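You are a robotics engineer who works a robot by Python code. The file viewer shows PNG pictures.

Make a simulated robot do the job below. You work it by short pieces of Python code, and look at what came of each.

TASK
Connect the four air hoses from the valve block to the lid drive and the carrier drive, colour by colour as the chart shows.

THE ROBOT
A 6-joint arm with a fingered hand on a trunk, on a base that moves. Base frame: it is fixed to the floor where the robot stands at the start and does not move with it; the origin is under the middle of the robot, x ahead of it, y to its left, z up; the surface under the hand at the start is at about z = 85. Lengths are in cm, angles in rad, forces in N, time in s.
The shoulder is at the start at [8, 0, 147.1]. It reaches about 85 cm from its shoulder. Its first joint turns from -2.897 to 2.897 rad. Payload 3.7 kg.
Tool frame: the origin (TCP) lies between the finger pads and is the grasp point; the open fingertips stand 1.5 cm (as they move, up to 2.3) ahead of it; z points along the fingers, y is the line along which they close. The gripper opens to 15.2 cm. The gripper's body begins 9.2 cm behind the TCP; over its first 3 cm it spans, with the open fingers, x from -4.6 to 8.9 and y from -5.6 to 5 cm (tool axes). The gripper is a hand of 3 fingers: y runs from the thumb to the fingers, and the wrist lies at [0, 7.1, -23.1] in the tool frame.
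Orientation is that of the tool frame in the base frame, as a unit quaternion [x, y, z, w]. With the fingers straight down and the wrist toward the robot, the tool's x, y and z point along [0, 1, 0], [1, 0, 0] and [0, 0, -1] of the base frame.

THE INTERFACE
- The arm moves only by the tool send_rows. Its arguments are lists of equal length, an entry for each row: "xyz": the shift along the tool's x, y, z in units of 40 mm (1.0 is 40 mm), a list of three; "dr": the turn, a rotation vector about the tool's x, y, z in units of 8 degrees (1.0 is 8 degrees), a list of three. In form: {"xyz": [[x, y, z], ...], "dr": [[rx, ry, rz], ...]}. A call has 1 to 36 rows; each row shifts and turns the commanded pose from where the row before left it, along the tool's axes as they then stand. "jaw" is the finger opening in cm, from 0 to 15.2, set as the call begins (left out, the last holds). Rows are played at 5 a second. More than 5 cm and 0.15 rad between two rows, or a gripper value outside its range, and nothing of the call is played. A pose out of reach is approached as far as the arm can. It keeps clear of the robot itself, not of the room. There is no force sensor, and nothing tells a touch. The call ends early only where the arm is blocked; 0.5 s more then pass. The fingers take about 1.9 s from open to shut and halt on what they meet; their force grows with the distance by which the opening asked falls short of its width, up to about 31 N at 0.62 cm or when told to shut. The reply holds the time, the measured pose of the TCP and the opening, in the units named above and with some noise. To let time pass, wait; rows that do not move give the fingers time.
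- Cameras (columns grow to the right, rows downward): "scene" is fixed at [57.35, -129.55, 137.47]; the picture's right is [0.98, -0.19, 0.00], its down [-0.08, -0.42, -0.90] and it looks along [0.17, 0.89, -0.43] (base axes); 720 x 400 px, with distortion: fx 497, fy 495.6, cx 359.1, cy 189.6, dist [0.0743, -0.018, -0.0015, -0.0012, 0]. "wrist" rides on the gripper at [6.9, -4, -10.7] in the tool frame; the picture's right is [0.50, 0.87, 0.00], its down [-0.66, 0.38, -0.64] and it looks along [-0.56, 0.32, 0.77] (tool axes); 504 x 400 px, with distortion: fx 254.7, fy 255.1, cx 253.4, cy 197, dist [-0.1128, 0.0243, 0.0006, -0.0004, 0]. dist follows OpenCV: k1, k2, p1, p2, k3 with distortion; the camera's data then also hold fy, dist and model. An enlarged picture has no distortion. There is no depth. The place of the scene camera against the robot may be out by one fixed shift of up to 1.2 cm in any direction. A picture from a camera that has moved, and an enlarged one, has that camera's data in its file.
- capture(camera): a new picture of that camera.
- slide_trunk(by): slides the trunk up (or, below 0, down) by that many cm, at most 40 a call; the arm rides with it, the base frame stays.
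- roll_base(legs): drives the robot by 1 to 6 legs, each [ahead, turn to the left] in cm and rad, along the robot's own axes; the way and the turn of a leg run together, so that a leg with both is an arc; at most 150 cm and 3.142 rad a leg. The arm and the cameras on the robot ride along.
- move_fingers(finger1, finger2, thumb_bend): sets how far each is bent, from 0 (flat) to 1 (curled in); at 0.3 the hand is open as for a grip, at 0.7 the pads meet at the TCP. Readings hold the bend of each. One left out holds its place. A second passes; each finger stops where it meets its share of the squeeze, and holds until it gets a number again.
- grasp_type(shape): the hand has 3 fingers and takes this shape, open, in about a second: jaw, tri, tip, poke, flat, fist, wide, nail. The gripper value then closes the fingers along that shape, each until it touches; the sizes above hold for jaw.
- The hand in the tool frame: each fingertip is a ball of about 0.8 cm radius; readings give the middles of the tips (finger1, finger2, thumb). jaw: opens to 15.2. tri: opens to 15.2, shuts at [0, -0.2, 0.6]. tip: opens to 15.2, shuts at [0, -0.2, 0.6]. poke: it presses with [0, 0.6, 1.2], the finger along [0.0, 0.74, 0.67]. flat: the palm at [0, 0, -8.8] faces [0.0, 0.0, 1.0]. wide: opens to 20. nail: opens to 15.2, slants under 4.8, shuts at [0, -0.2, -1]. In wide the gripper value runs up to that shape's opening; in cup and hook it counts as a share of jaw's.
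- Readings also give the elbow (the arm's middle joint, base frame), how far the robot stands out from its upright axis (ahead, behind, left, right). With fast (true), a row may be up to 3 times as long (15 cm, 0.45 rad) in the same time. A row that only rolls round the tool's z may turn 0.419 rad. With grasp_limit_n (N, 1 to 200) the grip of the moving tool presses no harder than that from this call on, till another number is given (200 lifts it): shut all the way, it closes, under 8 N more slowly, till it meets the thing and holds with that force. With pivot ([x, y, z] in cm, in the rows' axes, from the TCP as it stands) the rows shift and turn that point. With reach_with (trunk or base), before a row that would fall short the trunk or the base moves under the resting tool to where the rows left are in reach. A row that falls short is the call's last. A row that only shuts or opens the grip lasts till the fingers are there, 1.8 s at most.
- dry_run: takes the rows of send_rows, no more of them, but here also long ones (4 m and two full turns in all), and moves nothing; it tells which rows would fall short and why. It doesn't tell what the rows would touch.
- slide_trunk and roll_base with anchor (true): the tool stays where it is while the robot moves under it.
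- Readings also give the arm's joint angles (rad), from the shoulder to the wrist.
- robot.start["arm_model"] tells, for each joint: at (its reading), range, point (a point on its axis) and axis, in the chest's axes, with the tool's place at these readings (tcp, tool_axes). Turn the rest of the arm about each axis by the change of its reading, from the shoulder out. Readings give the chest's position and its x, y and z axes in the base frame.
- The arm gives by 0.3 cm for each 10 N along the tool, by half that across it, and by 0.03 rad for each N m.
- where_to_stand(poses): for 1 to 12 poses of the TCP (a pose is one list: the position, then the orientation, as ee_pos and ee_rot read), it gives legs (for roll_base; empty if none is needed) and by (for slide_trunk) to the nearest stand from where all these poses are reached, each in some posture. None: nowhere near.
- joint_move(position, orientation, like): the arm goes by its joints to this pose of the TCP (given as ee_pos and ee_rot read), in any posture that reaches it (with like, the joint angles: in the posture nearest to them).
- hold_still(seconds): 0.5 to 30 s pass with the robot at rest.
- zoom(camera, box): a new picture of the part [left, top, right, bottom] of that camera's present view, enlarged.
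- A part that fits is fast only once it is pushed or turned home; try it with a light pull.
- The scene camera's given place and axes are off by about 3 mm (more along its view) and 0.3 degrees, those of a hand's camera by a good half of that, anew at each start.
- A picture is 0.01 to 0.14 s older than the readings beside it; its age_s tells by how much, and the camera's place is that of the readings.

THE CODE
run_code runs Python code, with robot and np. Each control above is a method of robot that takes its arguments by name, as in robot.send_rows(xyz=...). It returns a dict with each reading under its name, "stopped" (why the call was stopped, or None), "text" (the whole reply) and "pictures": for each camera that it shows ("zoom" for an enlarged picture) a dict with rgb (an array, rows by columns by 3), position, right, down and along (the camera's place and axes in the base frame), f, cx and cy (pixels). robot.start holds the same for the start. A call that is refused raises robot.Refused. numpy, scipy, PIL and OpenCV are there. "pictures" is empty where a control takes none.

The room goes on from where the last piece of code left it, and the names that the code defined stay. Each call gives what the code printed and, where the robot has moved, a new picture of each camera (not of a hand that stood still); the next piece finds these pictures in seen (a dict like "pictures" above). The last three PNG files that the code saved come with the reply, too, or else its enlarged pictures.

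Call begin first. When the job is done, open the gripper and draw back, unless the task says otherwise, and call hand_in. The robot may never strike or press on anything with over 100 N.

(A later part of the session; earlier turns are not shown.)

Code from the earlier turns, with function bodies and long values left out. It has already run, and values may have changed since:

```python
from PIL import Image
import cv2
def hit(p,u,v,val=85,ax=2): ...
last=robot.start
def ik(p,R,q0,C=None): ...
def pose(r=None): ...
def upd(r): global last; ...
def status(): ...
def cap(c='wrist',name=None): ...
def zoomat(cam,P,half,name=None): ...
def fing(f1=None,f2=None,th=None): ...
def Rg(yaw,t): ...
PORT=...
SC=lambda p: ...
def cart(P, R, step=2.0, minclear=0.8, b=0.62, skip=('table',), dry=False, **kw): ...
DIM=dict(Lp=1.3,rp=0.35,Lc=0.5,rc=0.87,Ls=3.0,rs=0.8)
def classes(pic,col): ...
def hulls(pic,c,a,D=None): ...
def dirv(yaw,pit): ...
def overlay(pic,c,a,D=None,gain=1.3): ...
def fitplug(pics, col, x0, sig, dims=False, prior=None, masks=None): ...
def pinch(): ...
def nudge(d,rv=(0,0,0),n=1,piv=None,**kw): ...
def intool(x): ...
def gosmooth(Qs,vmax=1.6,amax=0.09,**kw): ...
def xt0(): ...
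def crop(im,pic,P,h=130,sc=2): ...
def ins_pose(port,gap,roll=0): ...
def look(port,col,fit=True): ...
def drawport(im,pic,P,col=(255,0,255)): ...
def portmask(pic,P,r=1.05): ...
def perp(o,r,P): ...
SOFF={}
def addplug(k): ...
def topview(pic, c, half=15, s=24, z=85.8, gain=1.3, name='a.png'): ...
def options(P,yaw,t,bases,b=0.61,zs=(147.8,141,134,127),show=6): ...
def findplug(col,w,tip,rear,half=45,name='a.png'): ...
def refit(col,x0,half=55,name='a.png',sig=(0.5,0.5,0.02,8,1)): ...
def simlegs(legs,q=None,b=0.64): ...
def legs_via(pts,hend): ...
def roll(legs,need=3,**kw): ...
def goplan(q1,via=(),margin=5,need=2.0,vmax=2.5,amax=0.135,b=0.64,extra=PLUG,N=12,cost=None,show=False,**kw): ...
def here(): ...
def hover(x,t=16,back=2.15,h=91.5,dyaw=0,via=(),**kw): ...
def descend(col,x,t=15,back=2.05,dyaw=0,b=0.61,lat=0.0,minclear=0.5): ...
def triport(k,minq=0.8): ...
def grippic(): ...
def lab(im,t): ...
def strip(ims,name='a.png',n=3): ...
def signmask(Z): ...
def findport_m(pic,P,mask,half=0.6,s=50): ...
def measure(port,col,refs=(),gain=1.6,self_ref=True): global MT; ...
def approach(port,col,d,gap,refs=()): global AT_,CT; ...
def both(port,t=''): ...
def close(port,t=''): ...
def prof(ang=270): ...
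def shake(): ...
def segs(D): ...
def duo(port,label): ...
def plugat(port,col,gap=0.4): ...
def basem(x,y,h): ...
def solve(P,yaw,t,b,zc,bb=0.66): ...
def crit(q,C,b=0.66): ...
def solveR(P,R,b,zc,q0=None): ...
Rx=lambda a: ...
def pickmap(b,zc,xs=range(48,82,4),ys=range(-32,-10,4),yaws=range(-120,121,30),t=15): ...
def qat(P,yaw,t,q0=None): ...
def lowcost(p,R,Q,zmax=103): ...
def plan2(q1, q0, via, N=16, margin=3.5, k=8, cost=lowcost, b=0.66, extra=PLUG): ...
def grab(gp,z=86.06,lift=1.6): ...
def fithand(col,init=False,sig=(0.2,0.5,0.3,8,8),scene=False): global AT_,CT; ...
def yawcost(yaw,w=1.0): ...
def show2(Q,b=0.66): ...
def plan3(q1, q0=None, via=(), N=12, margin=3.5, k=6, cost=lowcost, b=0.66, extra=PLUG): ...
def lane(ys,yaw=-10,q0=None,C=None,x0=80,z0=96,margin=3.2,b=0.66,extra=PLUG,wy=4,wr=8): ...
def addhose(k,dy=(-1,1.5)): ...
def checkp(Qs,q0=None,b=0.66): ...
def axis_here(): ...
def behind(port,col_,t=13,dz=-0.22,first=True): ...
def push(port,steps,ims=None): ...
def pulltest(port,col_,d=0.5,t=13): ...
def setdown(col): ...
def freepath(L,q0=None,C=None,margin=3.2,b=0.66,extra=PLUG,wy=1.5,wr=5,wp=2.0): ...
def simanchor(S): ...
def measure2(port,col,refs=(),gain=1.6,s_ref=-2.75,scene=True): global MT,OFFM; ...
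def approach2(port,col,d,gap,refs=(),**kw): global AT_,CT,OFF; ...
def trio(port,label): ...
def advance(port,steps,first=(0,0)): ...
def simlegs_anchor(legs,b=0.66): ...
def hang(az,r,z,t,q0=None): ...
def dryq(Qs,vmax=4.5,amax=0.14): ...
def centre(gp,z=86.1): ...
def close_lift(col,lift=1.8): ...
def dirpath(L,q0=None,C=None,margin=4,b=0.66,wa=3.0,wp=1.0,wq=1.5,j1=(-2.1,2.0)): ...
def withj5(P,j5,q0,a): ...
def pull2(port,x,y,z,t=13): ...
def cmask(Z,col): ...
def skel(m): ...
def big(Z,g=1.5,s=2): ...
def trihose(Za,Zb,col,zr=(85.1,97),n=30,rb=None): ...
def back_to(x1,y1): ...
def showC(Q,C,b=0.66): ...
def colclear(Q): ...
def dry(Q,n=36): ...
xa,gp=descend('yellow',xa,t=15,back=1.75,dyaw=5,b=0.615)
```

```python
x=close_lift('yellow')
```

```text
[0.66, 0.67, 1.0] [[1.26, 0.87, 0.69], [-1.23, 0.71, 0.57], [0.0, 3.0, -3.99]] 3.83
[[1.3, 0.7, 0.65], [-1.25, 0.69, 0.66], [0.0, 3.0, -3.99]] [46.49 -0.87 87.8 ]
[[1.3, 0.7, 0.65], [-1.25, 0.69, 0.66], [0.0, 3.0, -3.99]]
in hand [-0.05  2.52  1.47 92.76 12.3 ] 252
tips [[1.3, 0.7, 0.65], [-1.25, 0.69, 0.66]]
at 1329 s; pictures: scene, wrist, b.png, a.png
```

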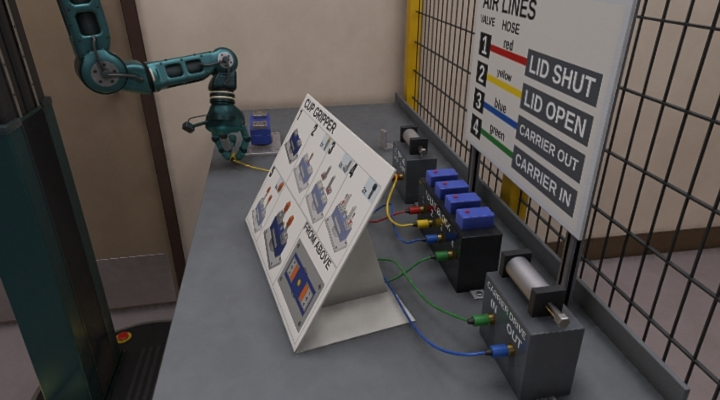

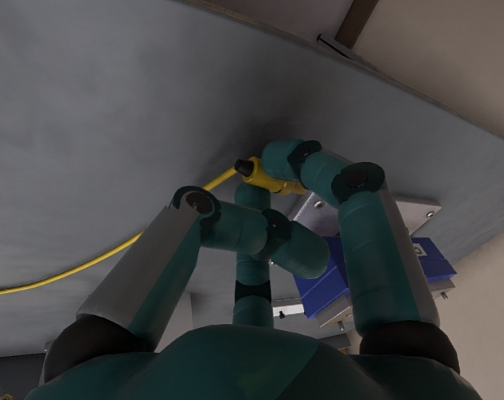

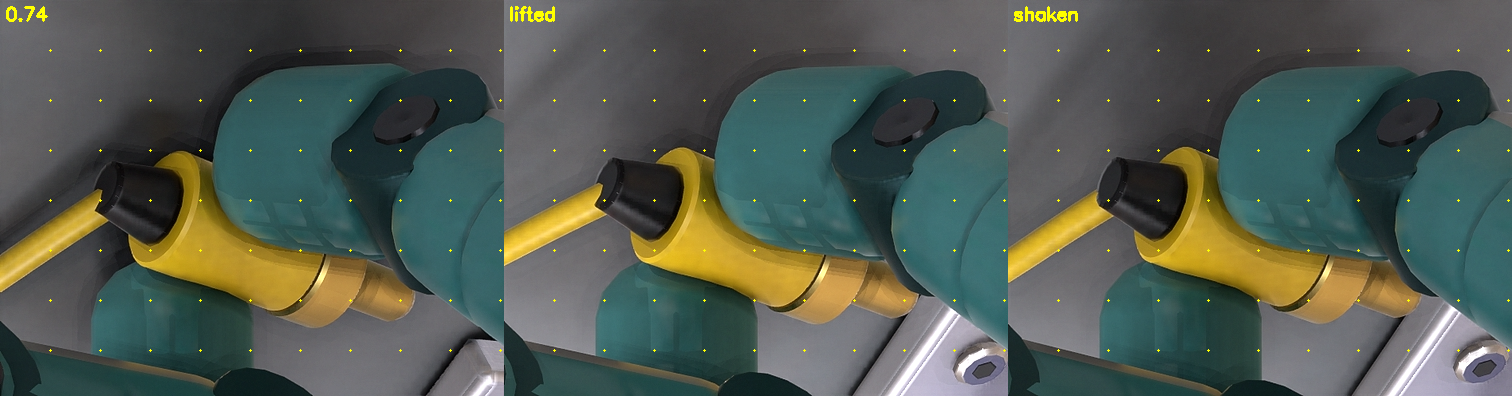

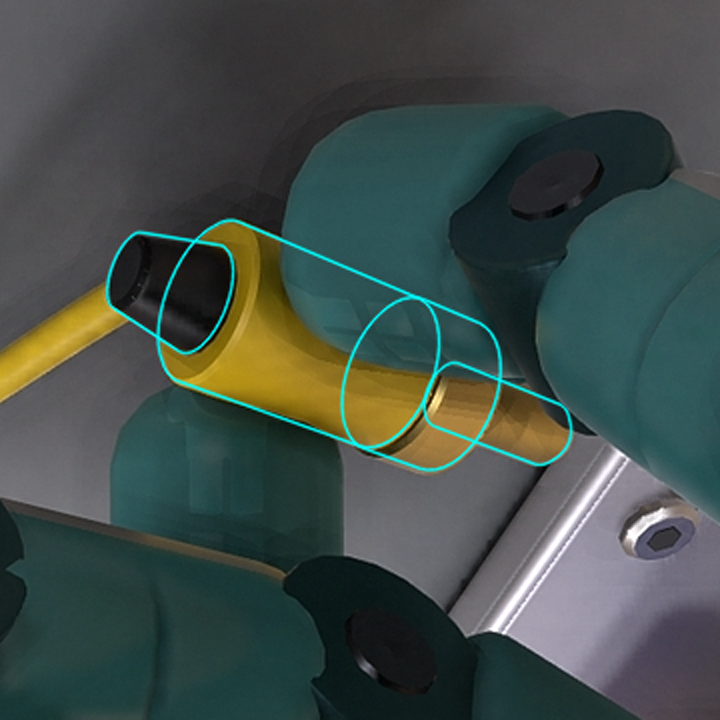

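```python
QZ=freepath([((47.5,-2.5,91),80),((50,-5.5,95),80),((53.5,-9,99),75),((57,-12.5,101),50),((60.5,-16,101.5),25),((64,-18.5,101),5),((67.5,-20,100),0)],wp=1.0,margin=4);show2(QZ);m=checkp(QZ)
if m>2.5:
    gosmooth(QZ[:3],vmax=1.0,amax=0.06);print(last['fingertips'])
```

```text
[-0.35 -0.06  0.    1.84 -0.41 -1.98 -1.16] [47.5 -2.5 91. ] yaw/pitch 79 0 roll -0.0 [('hand-fixp', 8.0), ('hand-fix', 8.5)]
[-0.16 -0.04  0.    1.97 -0.37 -1.98 -1.39] [50.  -5.5 95. ] yaw/pitch 81 5 roll -0.03 [('hand-lever', 9.9), ('hand-fix', 11.5)]
[ 0.1   0.03  0.    2.01 -0.2  -1.98 -1.56] [53.5 -9.  98.9] yaw/pitch 80 15 roll -0.07 [('hand-lever', 7.7), ('hand-wbox', 10.7)]
[ 0.32  0.05  0.    1.99  0.05 -1.98 -1.28] [ 57.  -12.5 101. ] yaw/pitch 57 28 roll -0.04 [('hand-lever', 7.6), ('hand-wbox', 9.3)]
[ 0.36  0.07  0.    1.97  0.07 -1.98 -0.93] [ 60.5 -16.  101.5] yaw/pitch 35 30 roll -0.0 [('hand-lever', 7.8), ('hand-sign', 8.5)]
[ 0.3   0.14  0.    1.88  0.04 -1.98 -0.58] [ 64.  -18.5 101. ] yaw/pitch 16 28 roll 0.01 [('hand-sign', 6.7), ('hand-wbox', 8.0)]
[ 0.24  0.25  0.    1.72 -0.   -1.98 -0.36] [ 67.5 -20.  100. ] yaw/pitch 6 24 roll 0.0 [('hand-sign', 5.0), ('hand-wbox', 7.9)]
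plug min 2.1 min clear [('hand-sign', 5.0), ('hand-fixp', 6.1), ('hand-lever', 7.3), ('hand-fix', 7.6), ('hand-wbox', 7.8)]
22 rows
p [ 53.42 -10.05  98.98] z [ 0.15  0.48 -0.87] x [-0.98  0.19 -0.07] open 3.85 q [ 0.1   0.04  0.    2.   -0.2  -1.99 -1.56] base [13.51, -11.45, -0.009] chest z 147.66
[[1.3, 0.7, 0.65], [-1.25, 0.69, 0.66], [0.0, 3.0, -3.99]]
at 1334 s; pictures: scene, wrist
```

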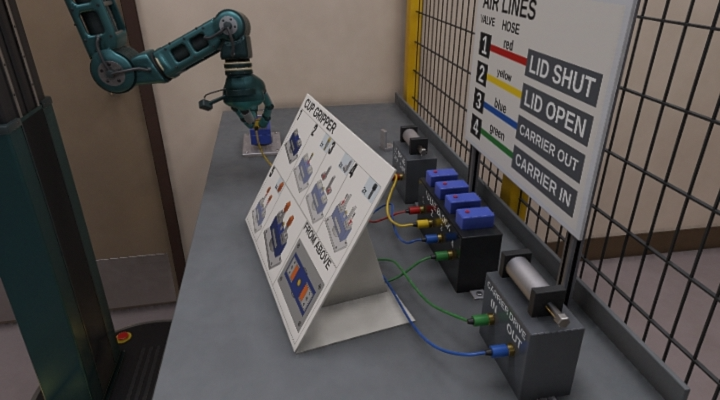

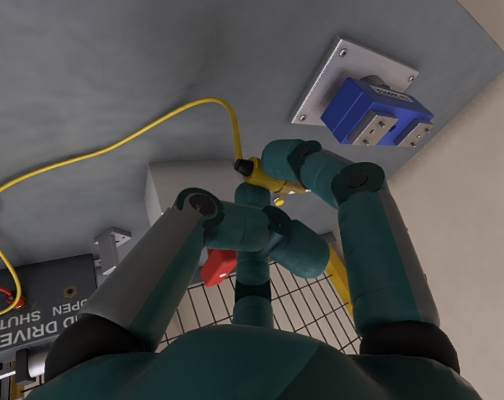

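```python
gosmooth(QZ[3:],vmax=1.0,amax=0.06);print(last['fingertips'],pinch())
x0,y0,h0=last['robot x, y, heading'];print(last['chest position']);simanchor([7,14.3])
```

```text
29 rows
p [ 66.58 -20.12  99.9 ] z [ 0.63  0.07 -0.77] x [-0.11  0.99  0.01] open 3.82 q [ 0.25  0.24  0.    1.72  0.   -1.97 -0.36] base [13.51, -11.45, -0.009] chest z 147.66
[[1.25, 0.7, 0.7], [-1.25, 0.69, 0.66], [0.0, 3.0, -3.99]] [ 67.66 -20.   100.02]
[13.31, -11.94, 147.66]
7 [ 0.3   0.05  0.    1.97  0.01 -2.01 -0.42] 0.41 [('hand-sign', 5.0), ('hand-wbox', 7.8), ('arm-sign', 8.3)]
14.3 [ 0.39 -0.16  0.    2.18  0.01 -2.01 -0.51] 0.57 [('hand-sign', 5.1), ('hand-wbox', 7.8), ('hand-lever', 8.3)]
at 1340 s; pictures: scene, wrist
```

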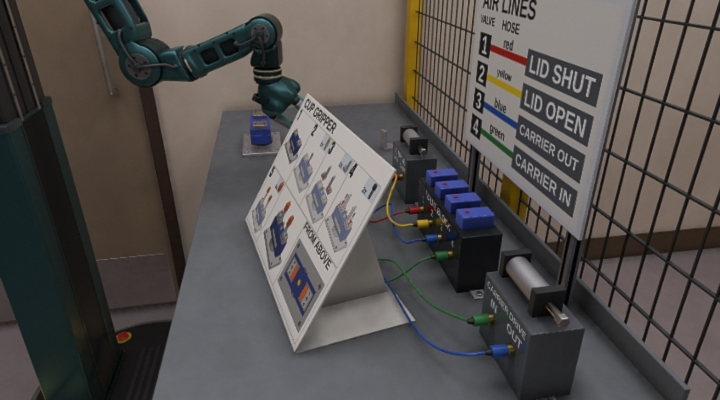

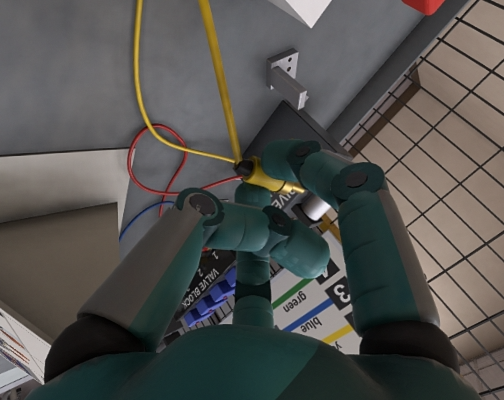

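```python
roll([[9.0,0.]],need=2);print(pinch(),last['fingertips'],last['chest position'])
dx=35.8-8-last['chest position'][0];print(dx);simanchor([dx])
```

```text
end 22.5 -11.5 -0.009 arm ('hand-sign', 4.9) column-table 21.4 base 32.0
p [ 75.54 -20.22 100.01] z [ 0.63  0.07 -0.77] x [-0.11  0.99  0.01] open 3.86 q [ 0.25  0.25  0.    1.72  0.   -1.98 -0.36] base [22.55, -11.88, -0.007] chest z 147.8
[ 76.62 -20.1  100.12] [[1.25, 0.7, 0.7], [-1.25, 0.69, 0.66], [0.0, 3.0, -3.99]] [22.32, -11.99, 147.8]
5.479999999999997
5.479999999999997 [ 0.29  0.09  0.    1.92  0.   -2.01 -0.4 ] 0.31 [('hand-sign', 5.5), ('hand-lever', 5.7), ('arm-sign', 5.8)]
at 1342 s; pictures: scene, wrist
```

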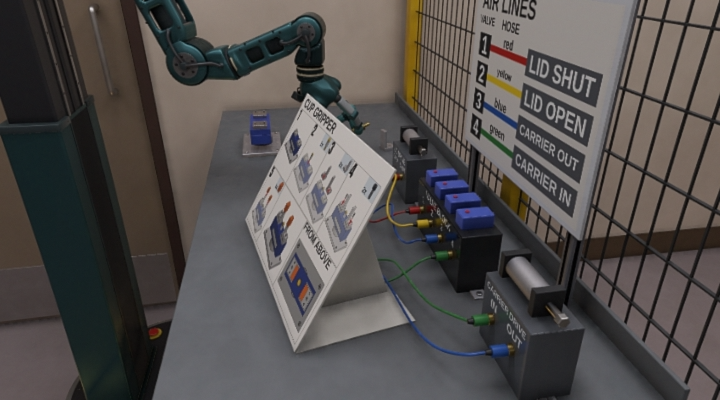

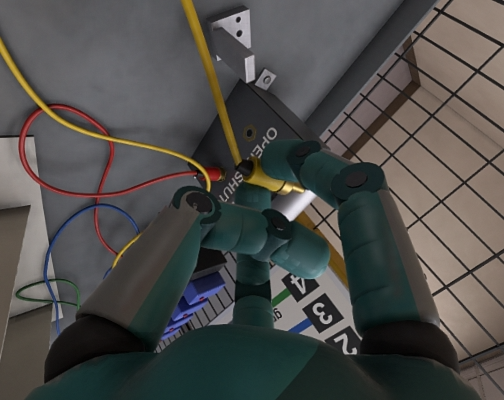

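```python
p,R=pose();cart((78.0,-22.0,97.5),Rg(2,37),step=0.8,b=0.66,skip=('table','hosey'),minclear=2);simanchor([dx])
r=upd(robot.roll_base(legs=[[float(dx),0.]],anchor=True));status();print(pinch(),last['chest position'],last['fingertips'])
p,R=ins_pose('lo',1.5);p=p-np.array([0,0.1,0.1]);qi,e=ik(p,R,[0.25,0.6,0,0.9,0,-1.95,-0.2]);print(e)
QL2=np.vstack([freepath([((79.5,-22.3,95),0),((80.3,-22.5,93),0)],wp=1.0,margin=2.2,wy=3),qi]);QL2[:,5]=np.maximum(QL2[:,5],-1.995);show2(QL2);checkp(QL2)
```

```text
cart: worst ('arm-sign', 5.0) ikerr 0.0 q [ 0.26  0.31  0.    1.54 -0.02 -1.9  -0.3 ]
  pinch [ 77.98 -22.07  97.42] ang err [ 0.03 -0.05 -0.13]
5.479999999999997 [ 0.3   0.15  0.    1.77 -0.02 -1.96 -0.35] 0.0 [('arm-sign', 4.9), ('hand-sign', 5.0), ('hand-hosey', 5.4)]
p [ 77.21 -22.02  97.37] z [ 0.6   0.02 -0.8 ] x [-0.04  1.   -0.  ] open 3.84 q [ 0.3   0.15  0.    1.77 -0.02 -1.97 -0.35] base [27.47, -11.9, -0.005] chest z 147.79
[ 78.3  -21.98  97.44] [28.09, -12.04, 147.79] [[1.25, 0.7, 0.7], [-1.25, 0.69, 0.66], [0.0, 3.0, -3.99]]
1.0277069682529678e-13
[ 0.27  0.25  0.    1.56 -0.05 -1.98 -0.29] [ 79.5 -22.3  95. ] yaw/pitch 0 15 roll 0.0 [('hand-hosey', 3.3), ('hand-brk', 4.3)]
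[ 0.25  0.32  0.    1.4  -0.07 -1.95 -0.27] [ 80.3 -22.4  93.1] yaw/pitch 0 11 roll -0.01 [('hand-hosey', 1.9), ('hand-brk', 2.9)]
[ 0.22  0.56  0.    0.94 -0.14 -1.97 -0.3 ] [ 80.9 -22.7  91. ] yaw/pitch 3 -3 roll 0.0 [('hand-hosey', 0.6), ('hand-brk', 1.8)]
plug min 1.5 min clear [('hand-hosey', 0.6), ('hand-brk', 1.8), ('hand-plugls', 2.0), ('hand-hosels', 2.3), ('hand-lid', 3.1)]
at 1345 s; pictures: scene, wrist
```

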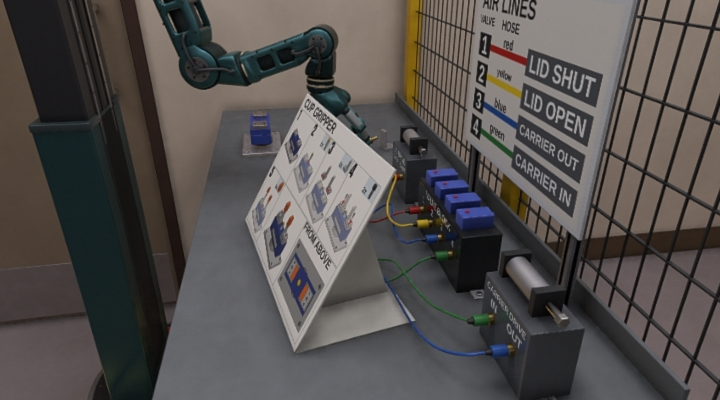

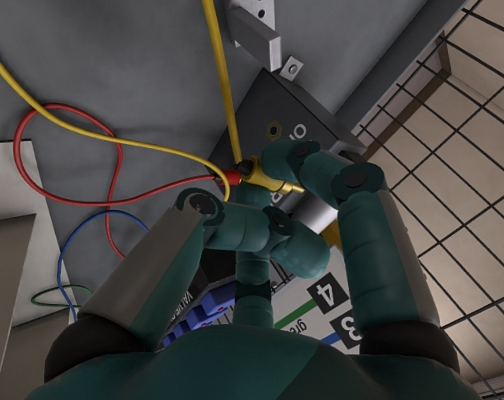

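```python
gosmooth(QL2,vmax=0.8,amax=0.05);print(pinch(),last['fingertips']);x=fithand('yellow')
Z=SC(zoomat('scene',np.array(PORT['lo'])-[1.5,0,0],33));im=np.ascontiguousarray(np.clip(Z['rgb']*1.6,0,255).astype(np.uint8));drawport(im,Z,np.array(PORT['lo']));Image.fromarray(cv2.resize(im,None,fx=1.5,fy=1.5)).save('b.png')
```

```text
17 rows
p [ 79.93 -22.61  91.39] z [ 0.21  0.01 -0.98] x [-0.04  1.    0.  ] open 3.8 q [ 0.22  0.56  0.    0.94 -0.13 -1.97 -0.29] base [27.44, -11.9, -0.005] chest z 147.67
[ 80.95 -22.56  91.  ] [[1.25, 0.7, 0.7], [-1.12, 0.62, 0.67], [0.0, 3.0, -3.99]]
in hand [-0.12  2.01  1.67 91.9  12.26] 452
tips [[1.25, 0.7, 0.7], [-1.12, 0.62, 0.67]]
at 1349 s; pictures: scene, wrist, a.png, b.png
```

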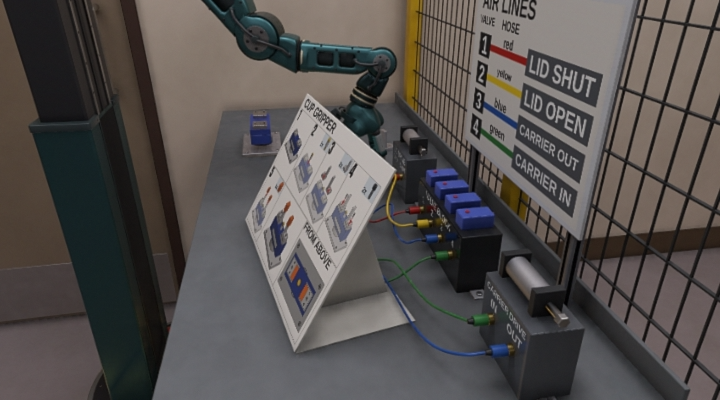

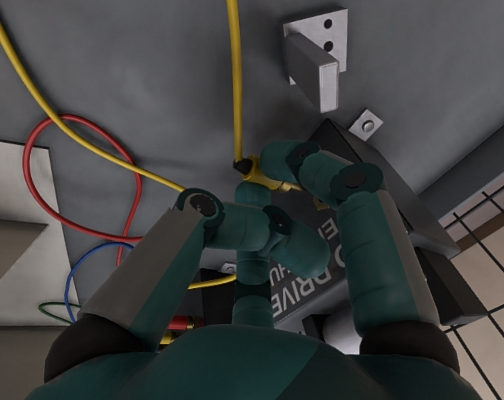

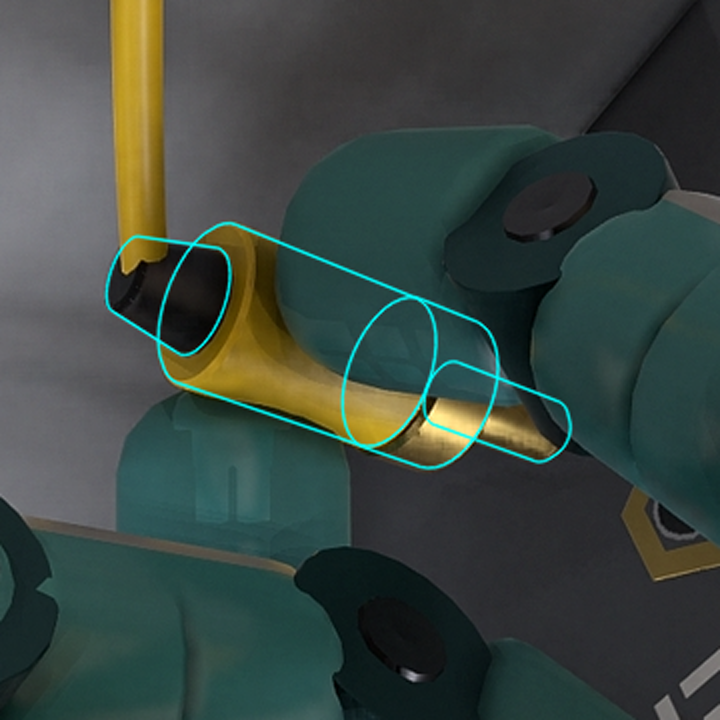

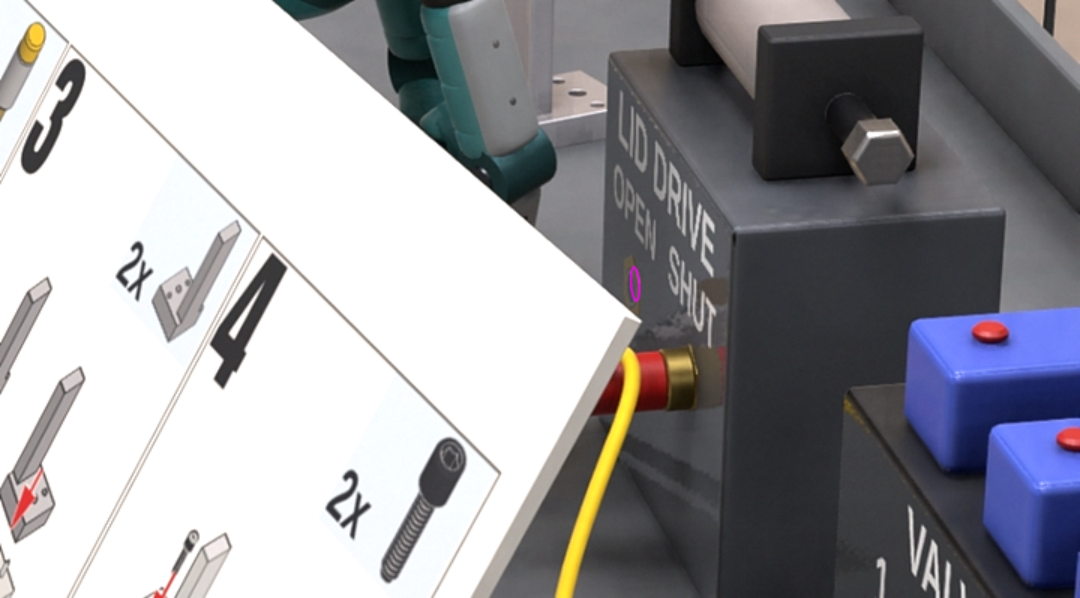

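```python
strip([lab(grippic(),'now')],'b.png')
for i in range(2):x=fithand('yellow')
SOFF['lo']=np.array(SOFF['ls'])
```

```text
in hand [-0.13  2.01  1.68 92.05 12.41] 458
tips [[1.25, 0.7, 0.7], [-1.12, 0.62, 0.67]]
in hand [-0.16  2.02  1.72 92.15 12.48] 459
tips [[1.25, 0.7, 0.7], [-1.12, 0.62, 0.67]]
at 1349 s; pictures: b.png, a.png
```

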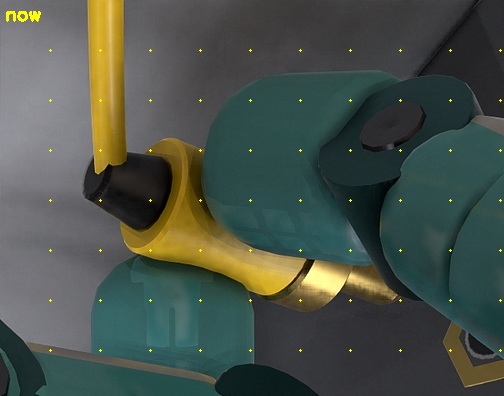

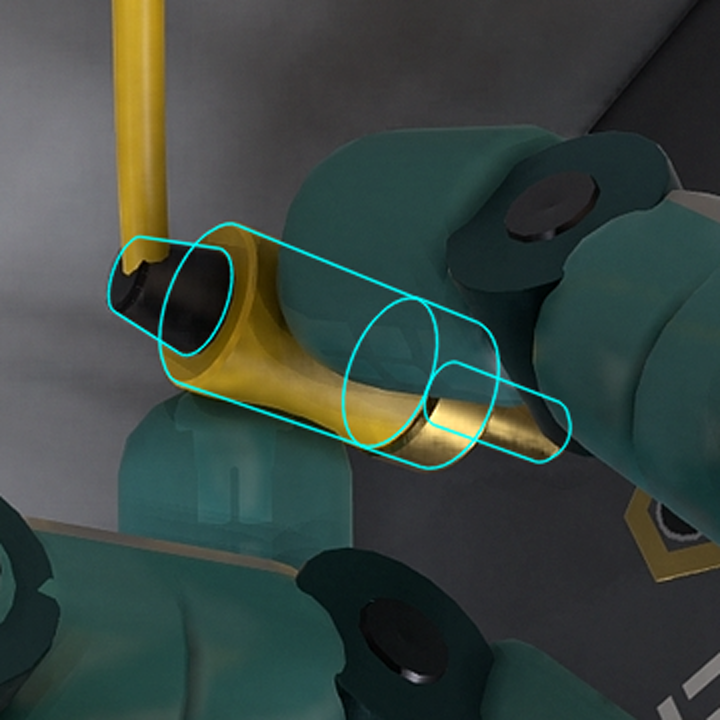

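```python
CT=np.array([-0.07,2.15,1.58]);AT_=dirv(92,12.4)
d,xf=measure('lo','yellow',refs=())
```

```text
self [ 0.   -0.02 -0.3 ] visible 0.34 q 0.93
cam off [ 0.   -0.01  0.21] | yaw,pitch [ 0.66 -0.06] 
TIP - PORT [-1.8  -0.14 -0.43] collar - port [-3.19 -0.16 -0.43] | in tool [-0.21  2.03  1.85] [-0.03  0.98  0.21] pinch [ 80.95 -22.56  91.  ] j4 0.937
at 1349 s; pictures: a.png
```

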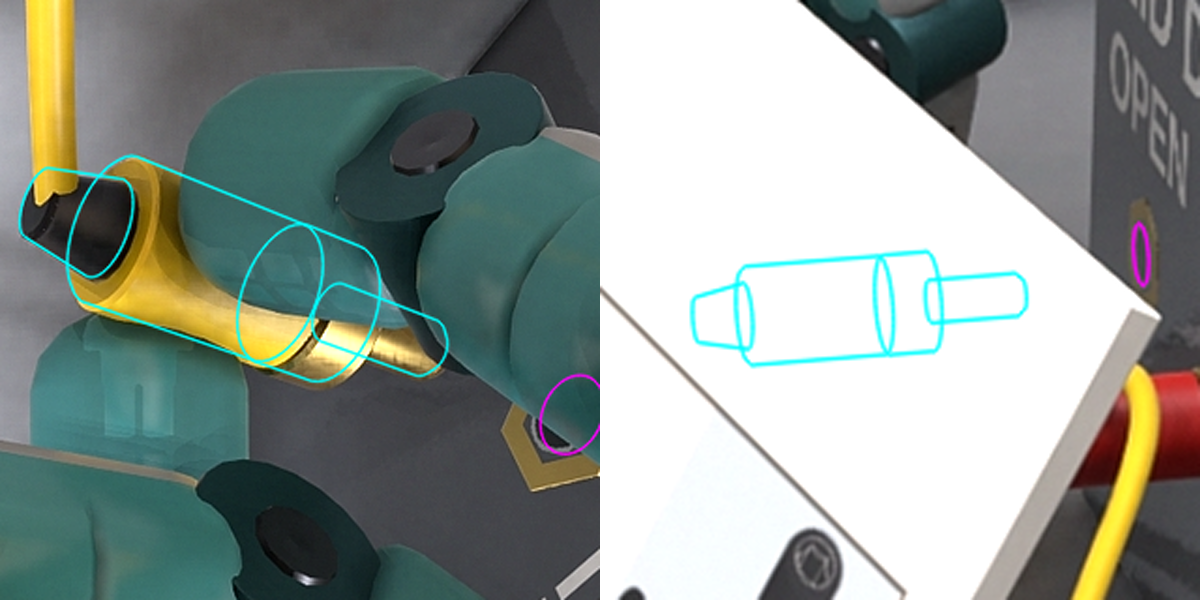

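```python
def wristonly(port,col):
    P=np.array(PORT[port]);Zw,Zs=look(port,col);p,R_=pose();c=p+R_@CT;a=R_@AT_
    x0=np.r_[c,np.degrees(np.arctan2(a[1],a[0])),np.degrees(np.arcsin(a[2]))];mw=portmask(Zw,P)
    xw,_=fitplug([Zw],col,x0,(0.15,0.15,0.1,3,0.6),masks=[mw]);a=dirv(xw[3],xw[4]);tip=xw[:3]+a*DIM['Lp']
    m=np.ones(mw.shape,np.uint8)
    for _,h,k in hulls(Zw,xw[:3],a):cv2.fillConvexPoly(m,h,0,cv2.LINE_8,4)
    m=cv2.erode(m,np.ones((7,7),np.uint8))*classes(Zw,col)[2];Pw,vis,q=findport_m(Zw,P,m)
    print('port',Pw-P,round(vis,2),round(q,2),'plug',xw,'in tool',*intool(xw),'\nTIP - PORT',tip-Pw,'pinch',pinch())
    im=overlay(Zw,xw[:3],a,gain=1.6);drawport(im,Zw,Pw);i1=cv2.resize(crop(im,Zw,xw[:3]+0.3*a,160,1),(600,600),interpolation=cv2.INTER_CUBIC)
    Zs['position']=Zs['position']-SOFF[port];im=np.ascontiguousarray(np.clip(Zs['rgb']*1.8,0,255).astype(np.uint8));i2=cv2.resize(crop(im,Zs,P-[0.6,0,0],60,1),(600,600),interpolation=cv2.INTER_CUBIC)
    Image.fromarray(np.hstack([i1,i2])).save('a.png');return tip-Pw,xw
d,xw=wristonly('lo','yellow')
nudge((-0.5-d[0],-d[1],-d[2]),n=3);d,xw=wristonly('lo','yellow')
```

```text
port [ 0.   -0.02 -0.3 ] 0.34 0.93 plug [ 82.25 -22.63  90.17   0.64  -0.09] in tool [-0.13  2.01  1.68] [-0.03  0.98  0.21] 
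TIP - PORT [-1.87 -0.03 -0.17] pinch [ 80.95 -22.56  91.  ]
port [ 0.   0.1 -0.3] 0.37 0.94 plug [ 83.58 -22.47  90.3    1.05   0.38] in tool [0.09 2.19 1.7 ] [-0.02  0.98  0.2 ] 
TIP - PORT [-0.53  0.03 -0.03] pinch [ 82.11 -22.62  91.11]
at 1350 s; pictures: scene, wrist, a.png
```

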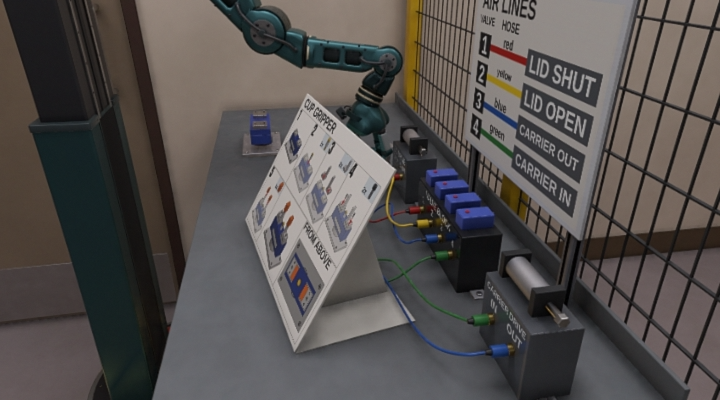

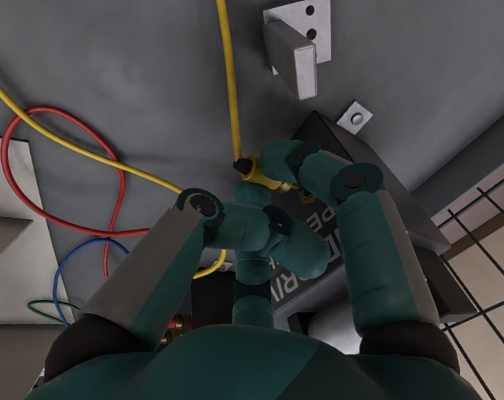

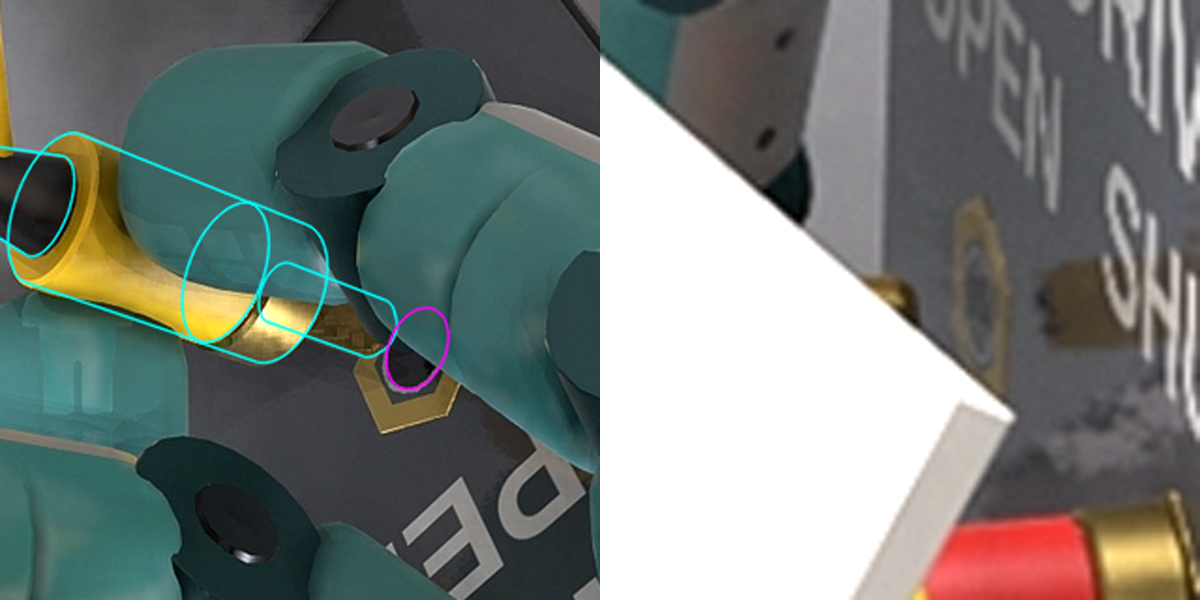

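```python
print(last['chest position']);advance('lo',(0.4,0.45),(-0.02,0.05))
```

```text
[27.88, -11.94, 147.67]
adv 0.4 [ 82.46 -22.71  91.16] [[1.25, 0.7, 0.7], [-1.12, 0.62, 0.67]] [27.89, -11.95, 147.67] [('hand-hosey', 0.9)]
adv 0.45 [ 82.9  -22.72  91.32] [[1.25, 0.7, 0.7], [-1.15, 0.63, 0.65]] [27.88, -11.94, 147.67] [('hand-lid', 1.1)]
at 1351 s; pictures: scene, wrist, a.png
```

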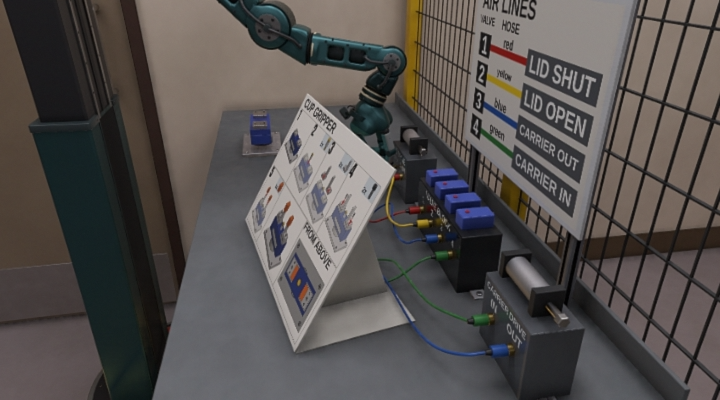

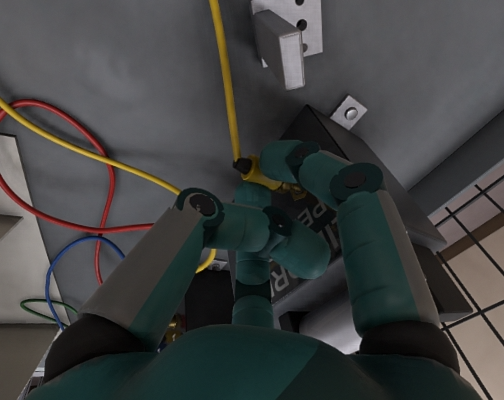

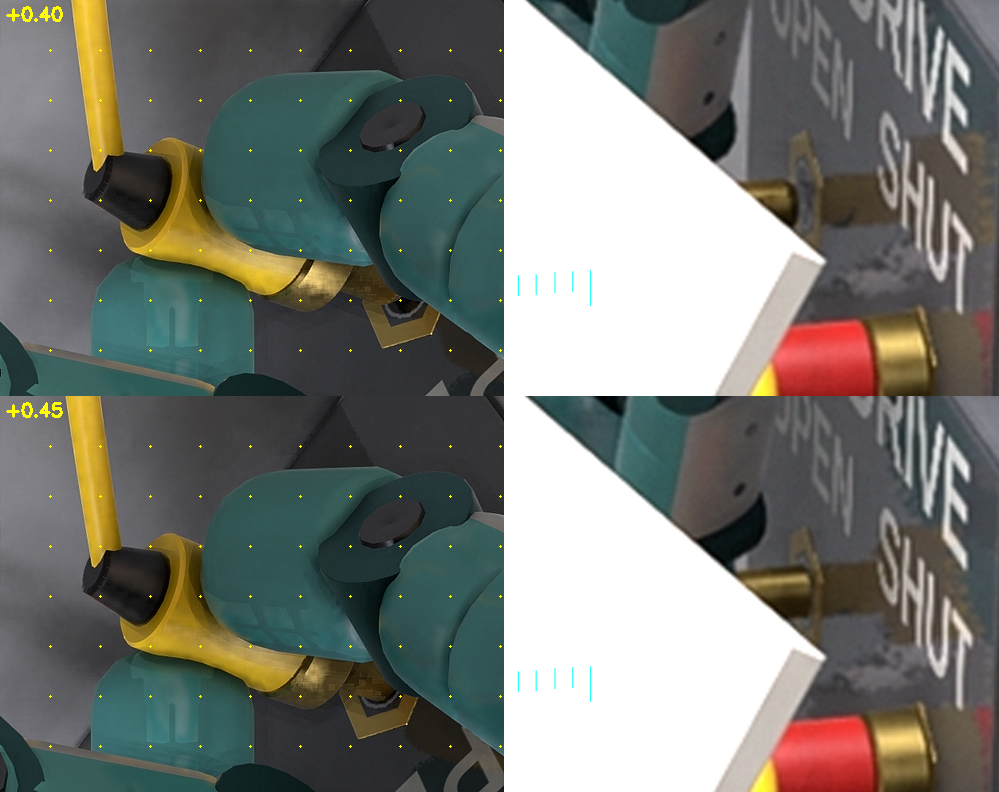

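```python
advance('lo',(0.4,0.35),(0,-0.03))
```

```text
adv 0.4 [ 83.09 -22.72  91.13] [[1.25, 0.7, 0.7], [-1.15, 0.63, 0.65]] [27.9, -11.97, 147.62] [('hand-lid', 0.8)]
adv 0.35 [ 83.48 -22.6   91.17] [[1.25, 0.7, 0.7], [-1.15, 0.63, 0.65]] [27.91, -11.98, 147.62] [('hand-lid', 0.5)]
at 1353 s; pictures: scene, wrist, a.png
```

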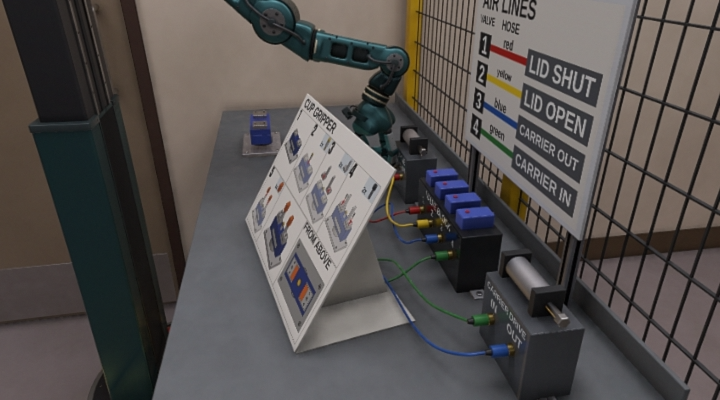

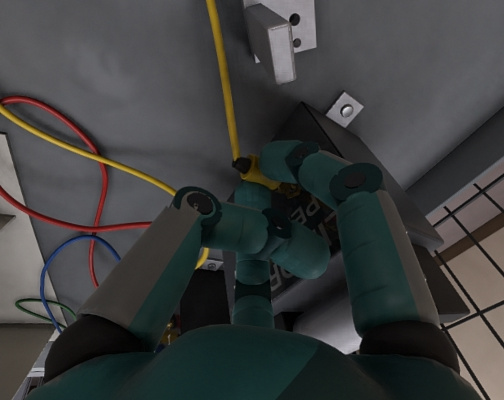

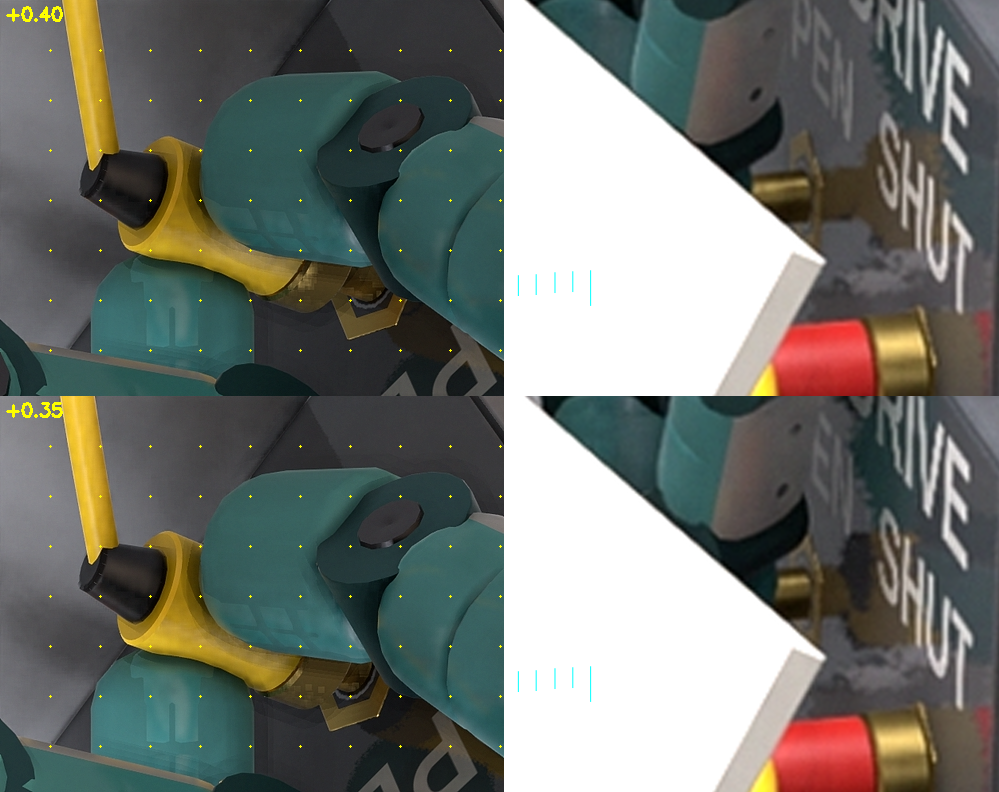

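```python
advance('lo',(0.25,))
```

```text
adv 0.25 [ 83.68 -22.8   91.16] [[1.08, 0.73, 0.71], [-1.15, 0.63, 0.65]] [27.83, -11.91, 147.79] [('hand-lid', 0.3)]
at 1353 s; pictures: scene, wrist, a.png
```

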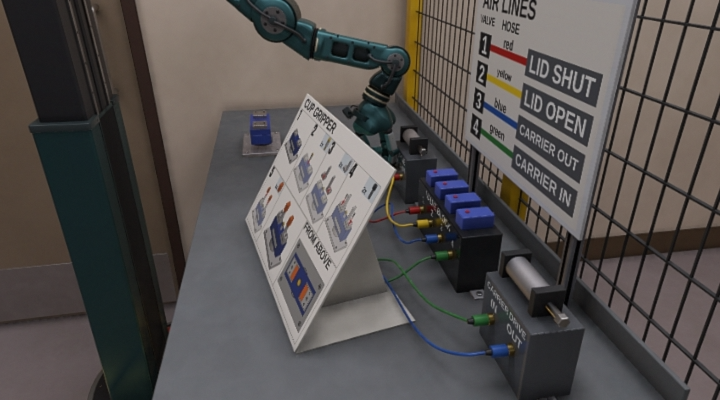

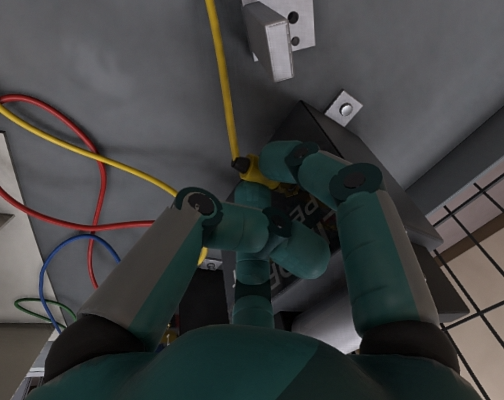

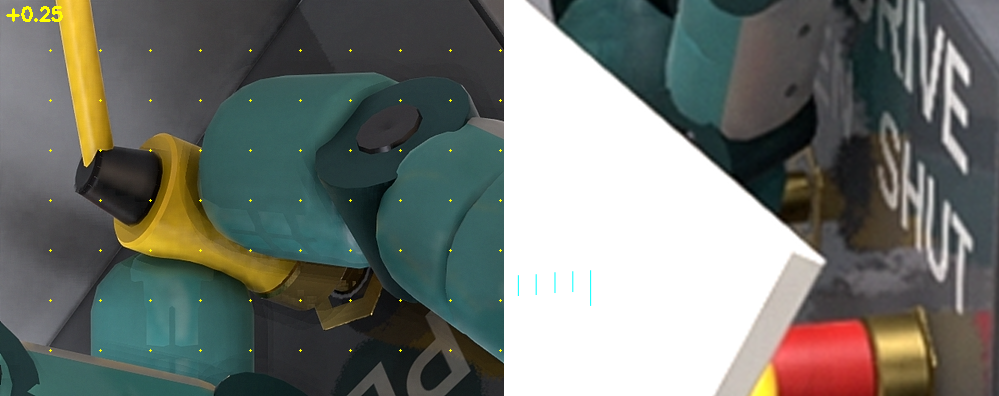

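```python
nudge((-0.2,0,0),n=1);p,R=pose();print(pinch(),last['chest position'])
fing(0.64,0.66,None);nudge((-0.4,0,0),n=2);fing(0.63,0.63,None);i1=trio('lo','open')
W=cap('wrist');print([hit(W,u,v,z).round(1) for u,v,z in ((236,158,90.3),(225,80,89.5),(213,0,88.8))])
sk=('table','hosey','hosels')
cart((82.6,-22.65,92.6),Rg(0,14),step=0.6,b=0.63,skip=sk,minclear=0.3);i2=trio('lo','above');strip([i1,i2],n=1)
x,im=plugat('lo','yellow',0.5);Image.fromarray(im).save('b.png')
```

```text
[ 83.68 -22.78  91.18] [27.8, -12.06, 147.65]
[0.64, 0.66, 1.0] [[1.7, 1.05, 0.66], [-1.46, 0.76, 0.53], [0.02, 2.86, -3.93]] 3.81
[0.63, 0.63, 1.0] [[1.88, 1.15, 0.59], [-1.76, 1.15, 0.63], [-0.01, 3.01, -3.86]] 3.76
[array([ 81.2, -22.4,  90.3]), array([ 78.9, -19.2,  89.5]), array([ 77.1, -16.8,  88.8])]
cart: worst ('hand-lid', 0.9) ikerr 0.0 q [ 0.22  0.59  0.    0.94 -0.11 -1.98 -0.24]
  pinch [ 82.48 -22.6   92.62] ang err [ 0.1   0.05 -0.15]
plug [ 84.9  -22.56  90.62  -0.27   2.  ] 360 rear [ 82.14 -22.55  90.52]
at 1358 s; pictures: scene, wrist, a.png, b.png
```

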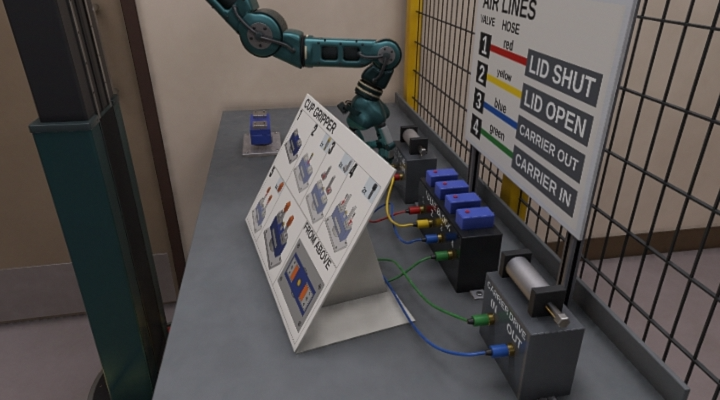

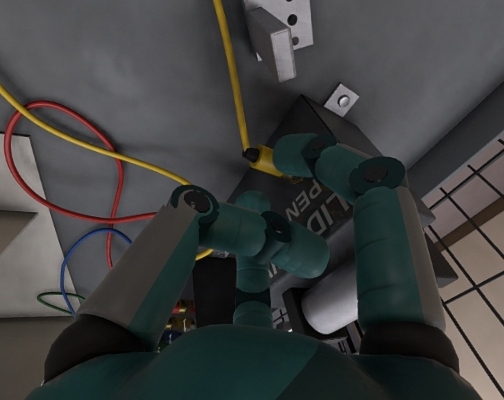

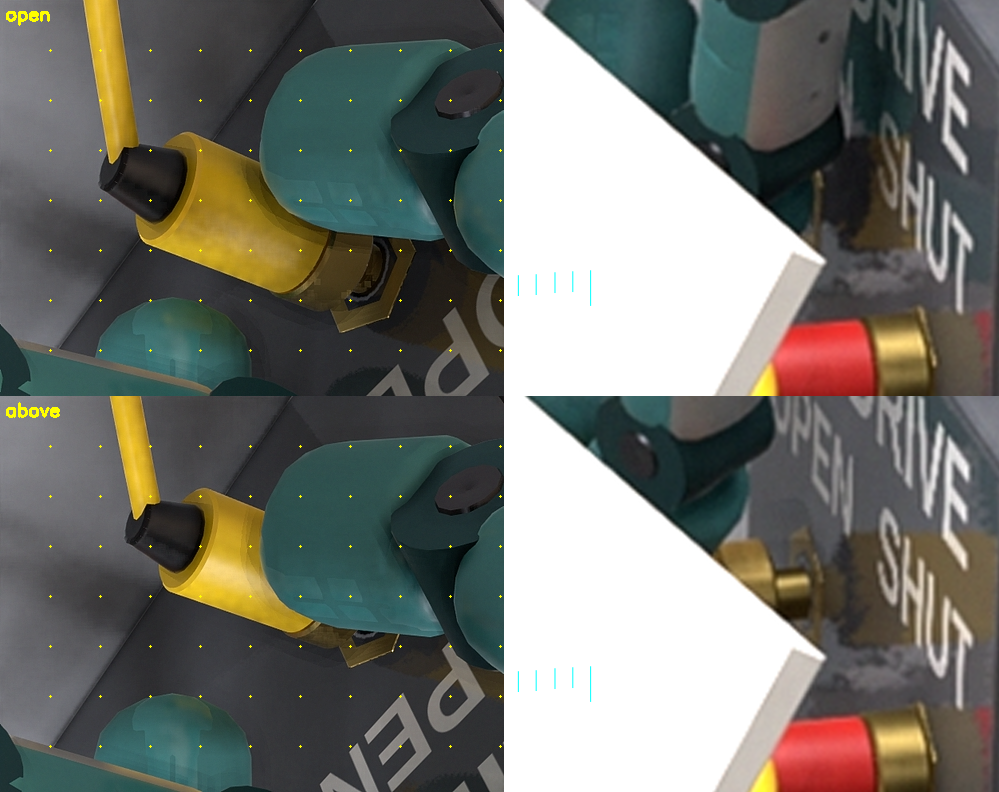

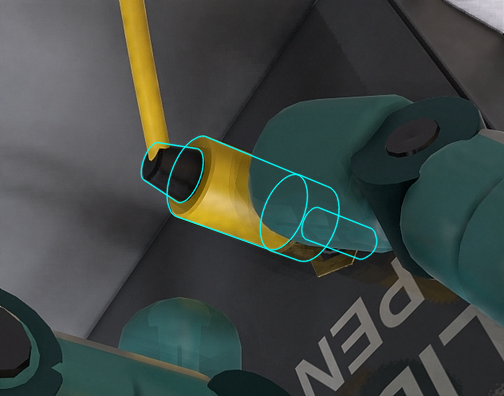

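```python
cart((79.6,-22.7,92.4),Rg(0,20),step=0.7,b=0.66,skip=sk,minclear=0.3);fing(0.70,0.70,None)
cart((79.6,-22.7,90.25),Rg(0,14),step=0.5,b=0.70,skip=sk,minclear=0.3);i1=trio('lo','behind')
cart((80.8,-22.62,90.25),Rg(0,12),step=0.4,b=0.70,skip=sk,minclear=0.3);fing(0.715,0.715,None);i2=trio('lo','at boot');strip([i1,i2],n=1);print(pinch(),last['chest position'])
```

```text
cart: worst ('hand-lid', 2.2) ikerr 0.04 q [ 0.25  0.39  0.    1.28 -0.09 -2.01 -0.28]
  pinch [ 79.63 -22.73  92.46] ang err [ 0.28 -0.21 -0.2 ]
[0.69, 0.69, 1.0] [[0.84, 0.42, 0.71], [-0.8, 0.39, 0.72], [0.02, 2.88, -3.96]] 3.83
cart: worst ('hand-brk', 1.9) ikerr 0.0 q [ 0.23  0.49  0.    1.04 -0.11 -1.97 -0.26]
  pinch [ 79.69 -22.64  90.21] ang err [0.07 0.06 0.09]
cart: worst ('hand-brk', 1.9) ikerr 0.0 q [ 0.22  0.57  0.    0.89 -0.11 -1.94 -0.24]
  pinch [ 80.82 -22.68  90.13] ang err [-0.11  0.26  0.31]
[0.7, 0.7, 1.0] [[0.69, 0.42, 0.56], [-0.67, 0.39, 0.62], [0.03, 2.88, -4.04]] 3.69
[ 80.82 -22.71  90.17] [28.04, -11.99, 147.84]
at 1365 s; pictures: scene, wrist, a.png
```

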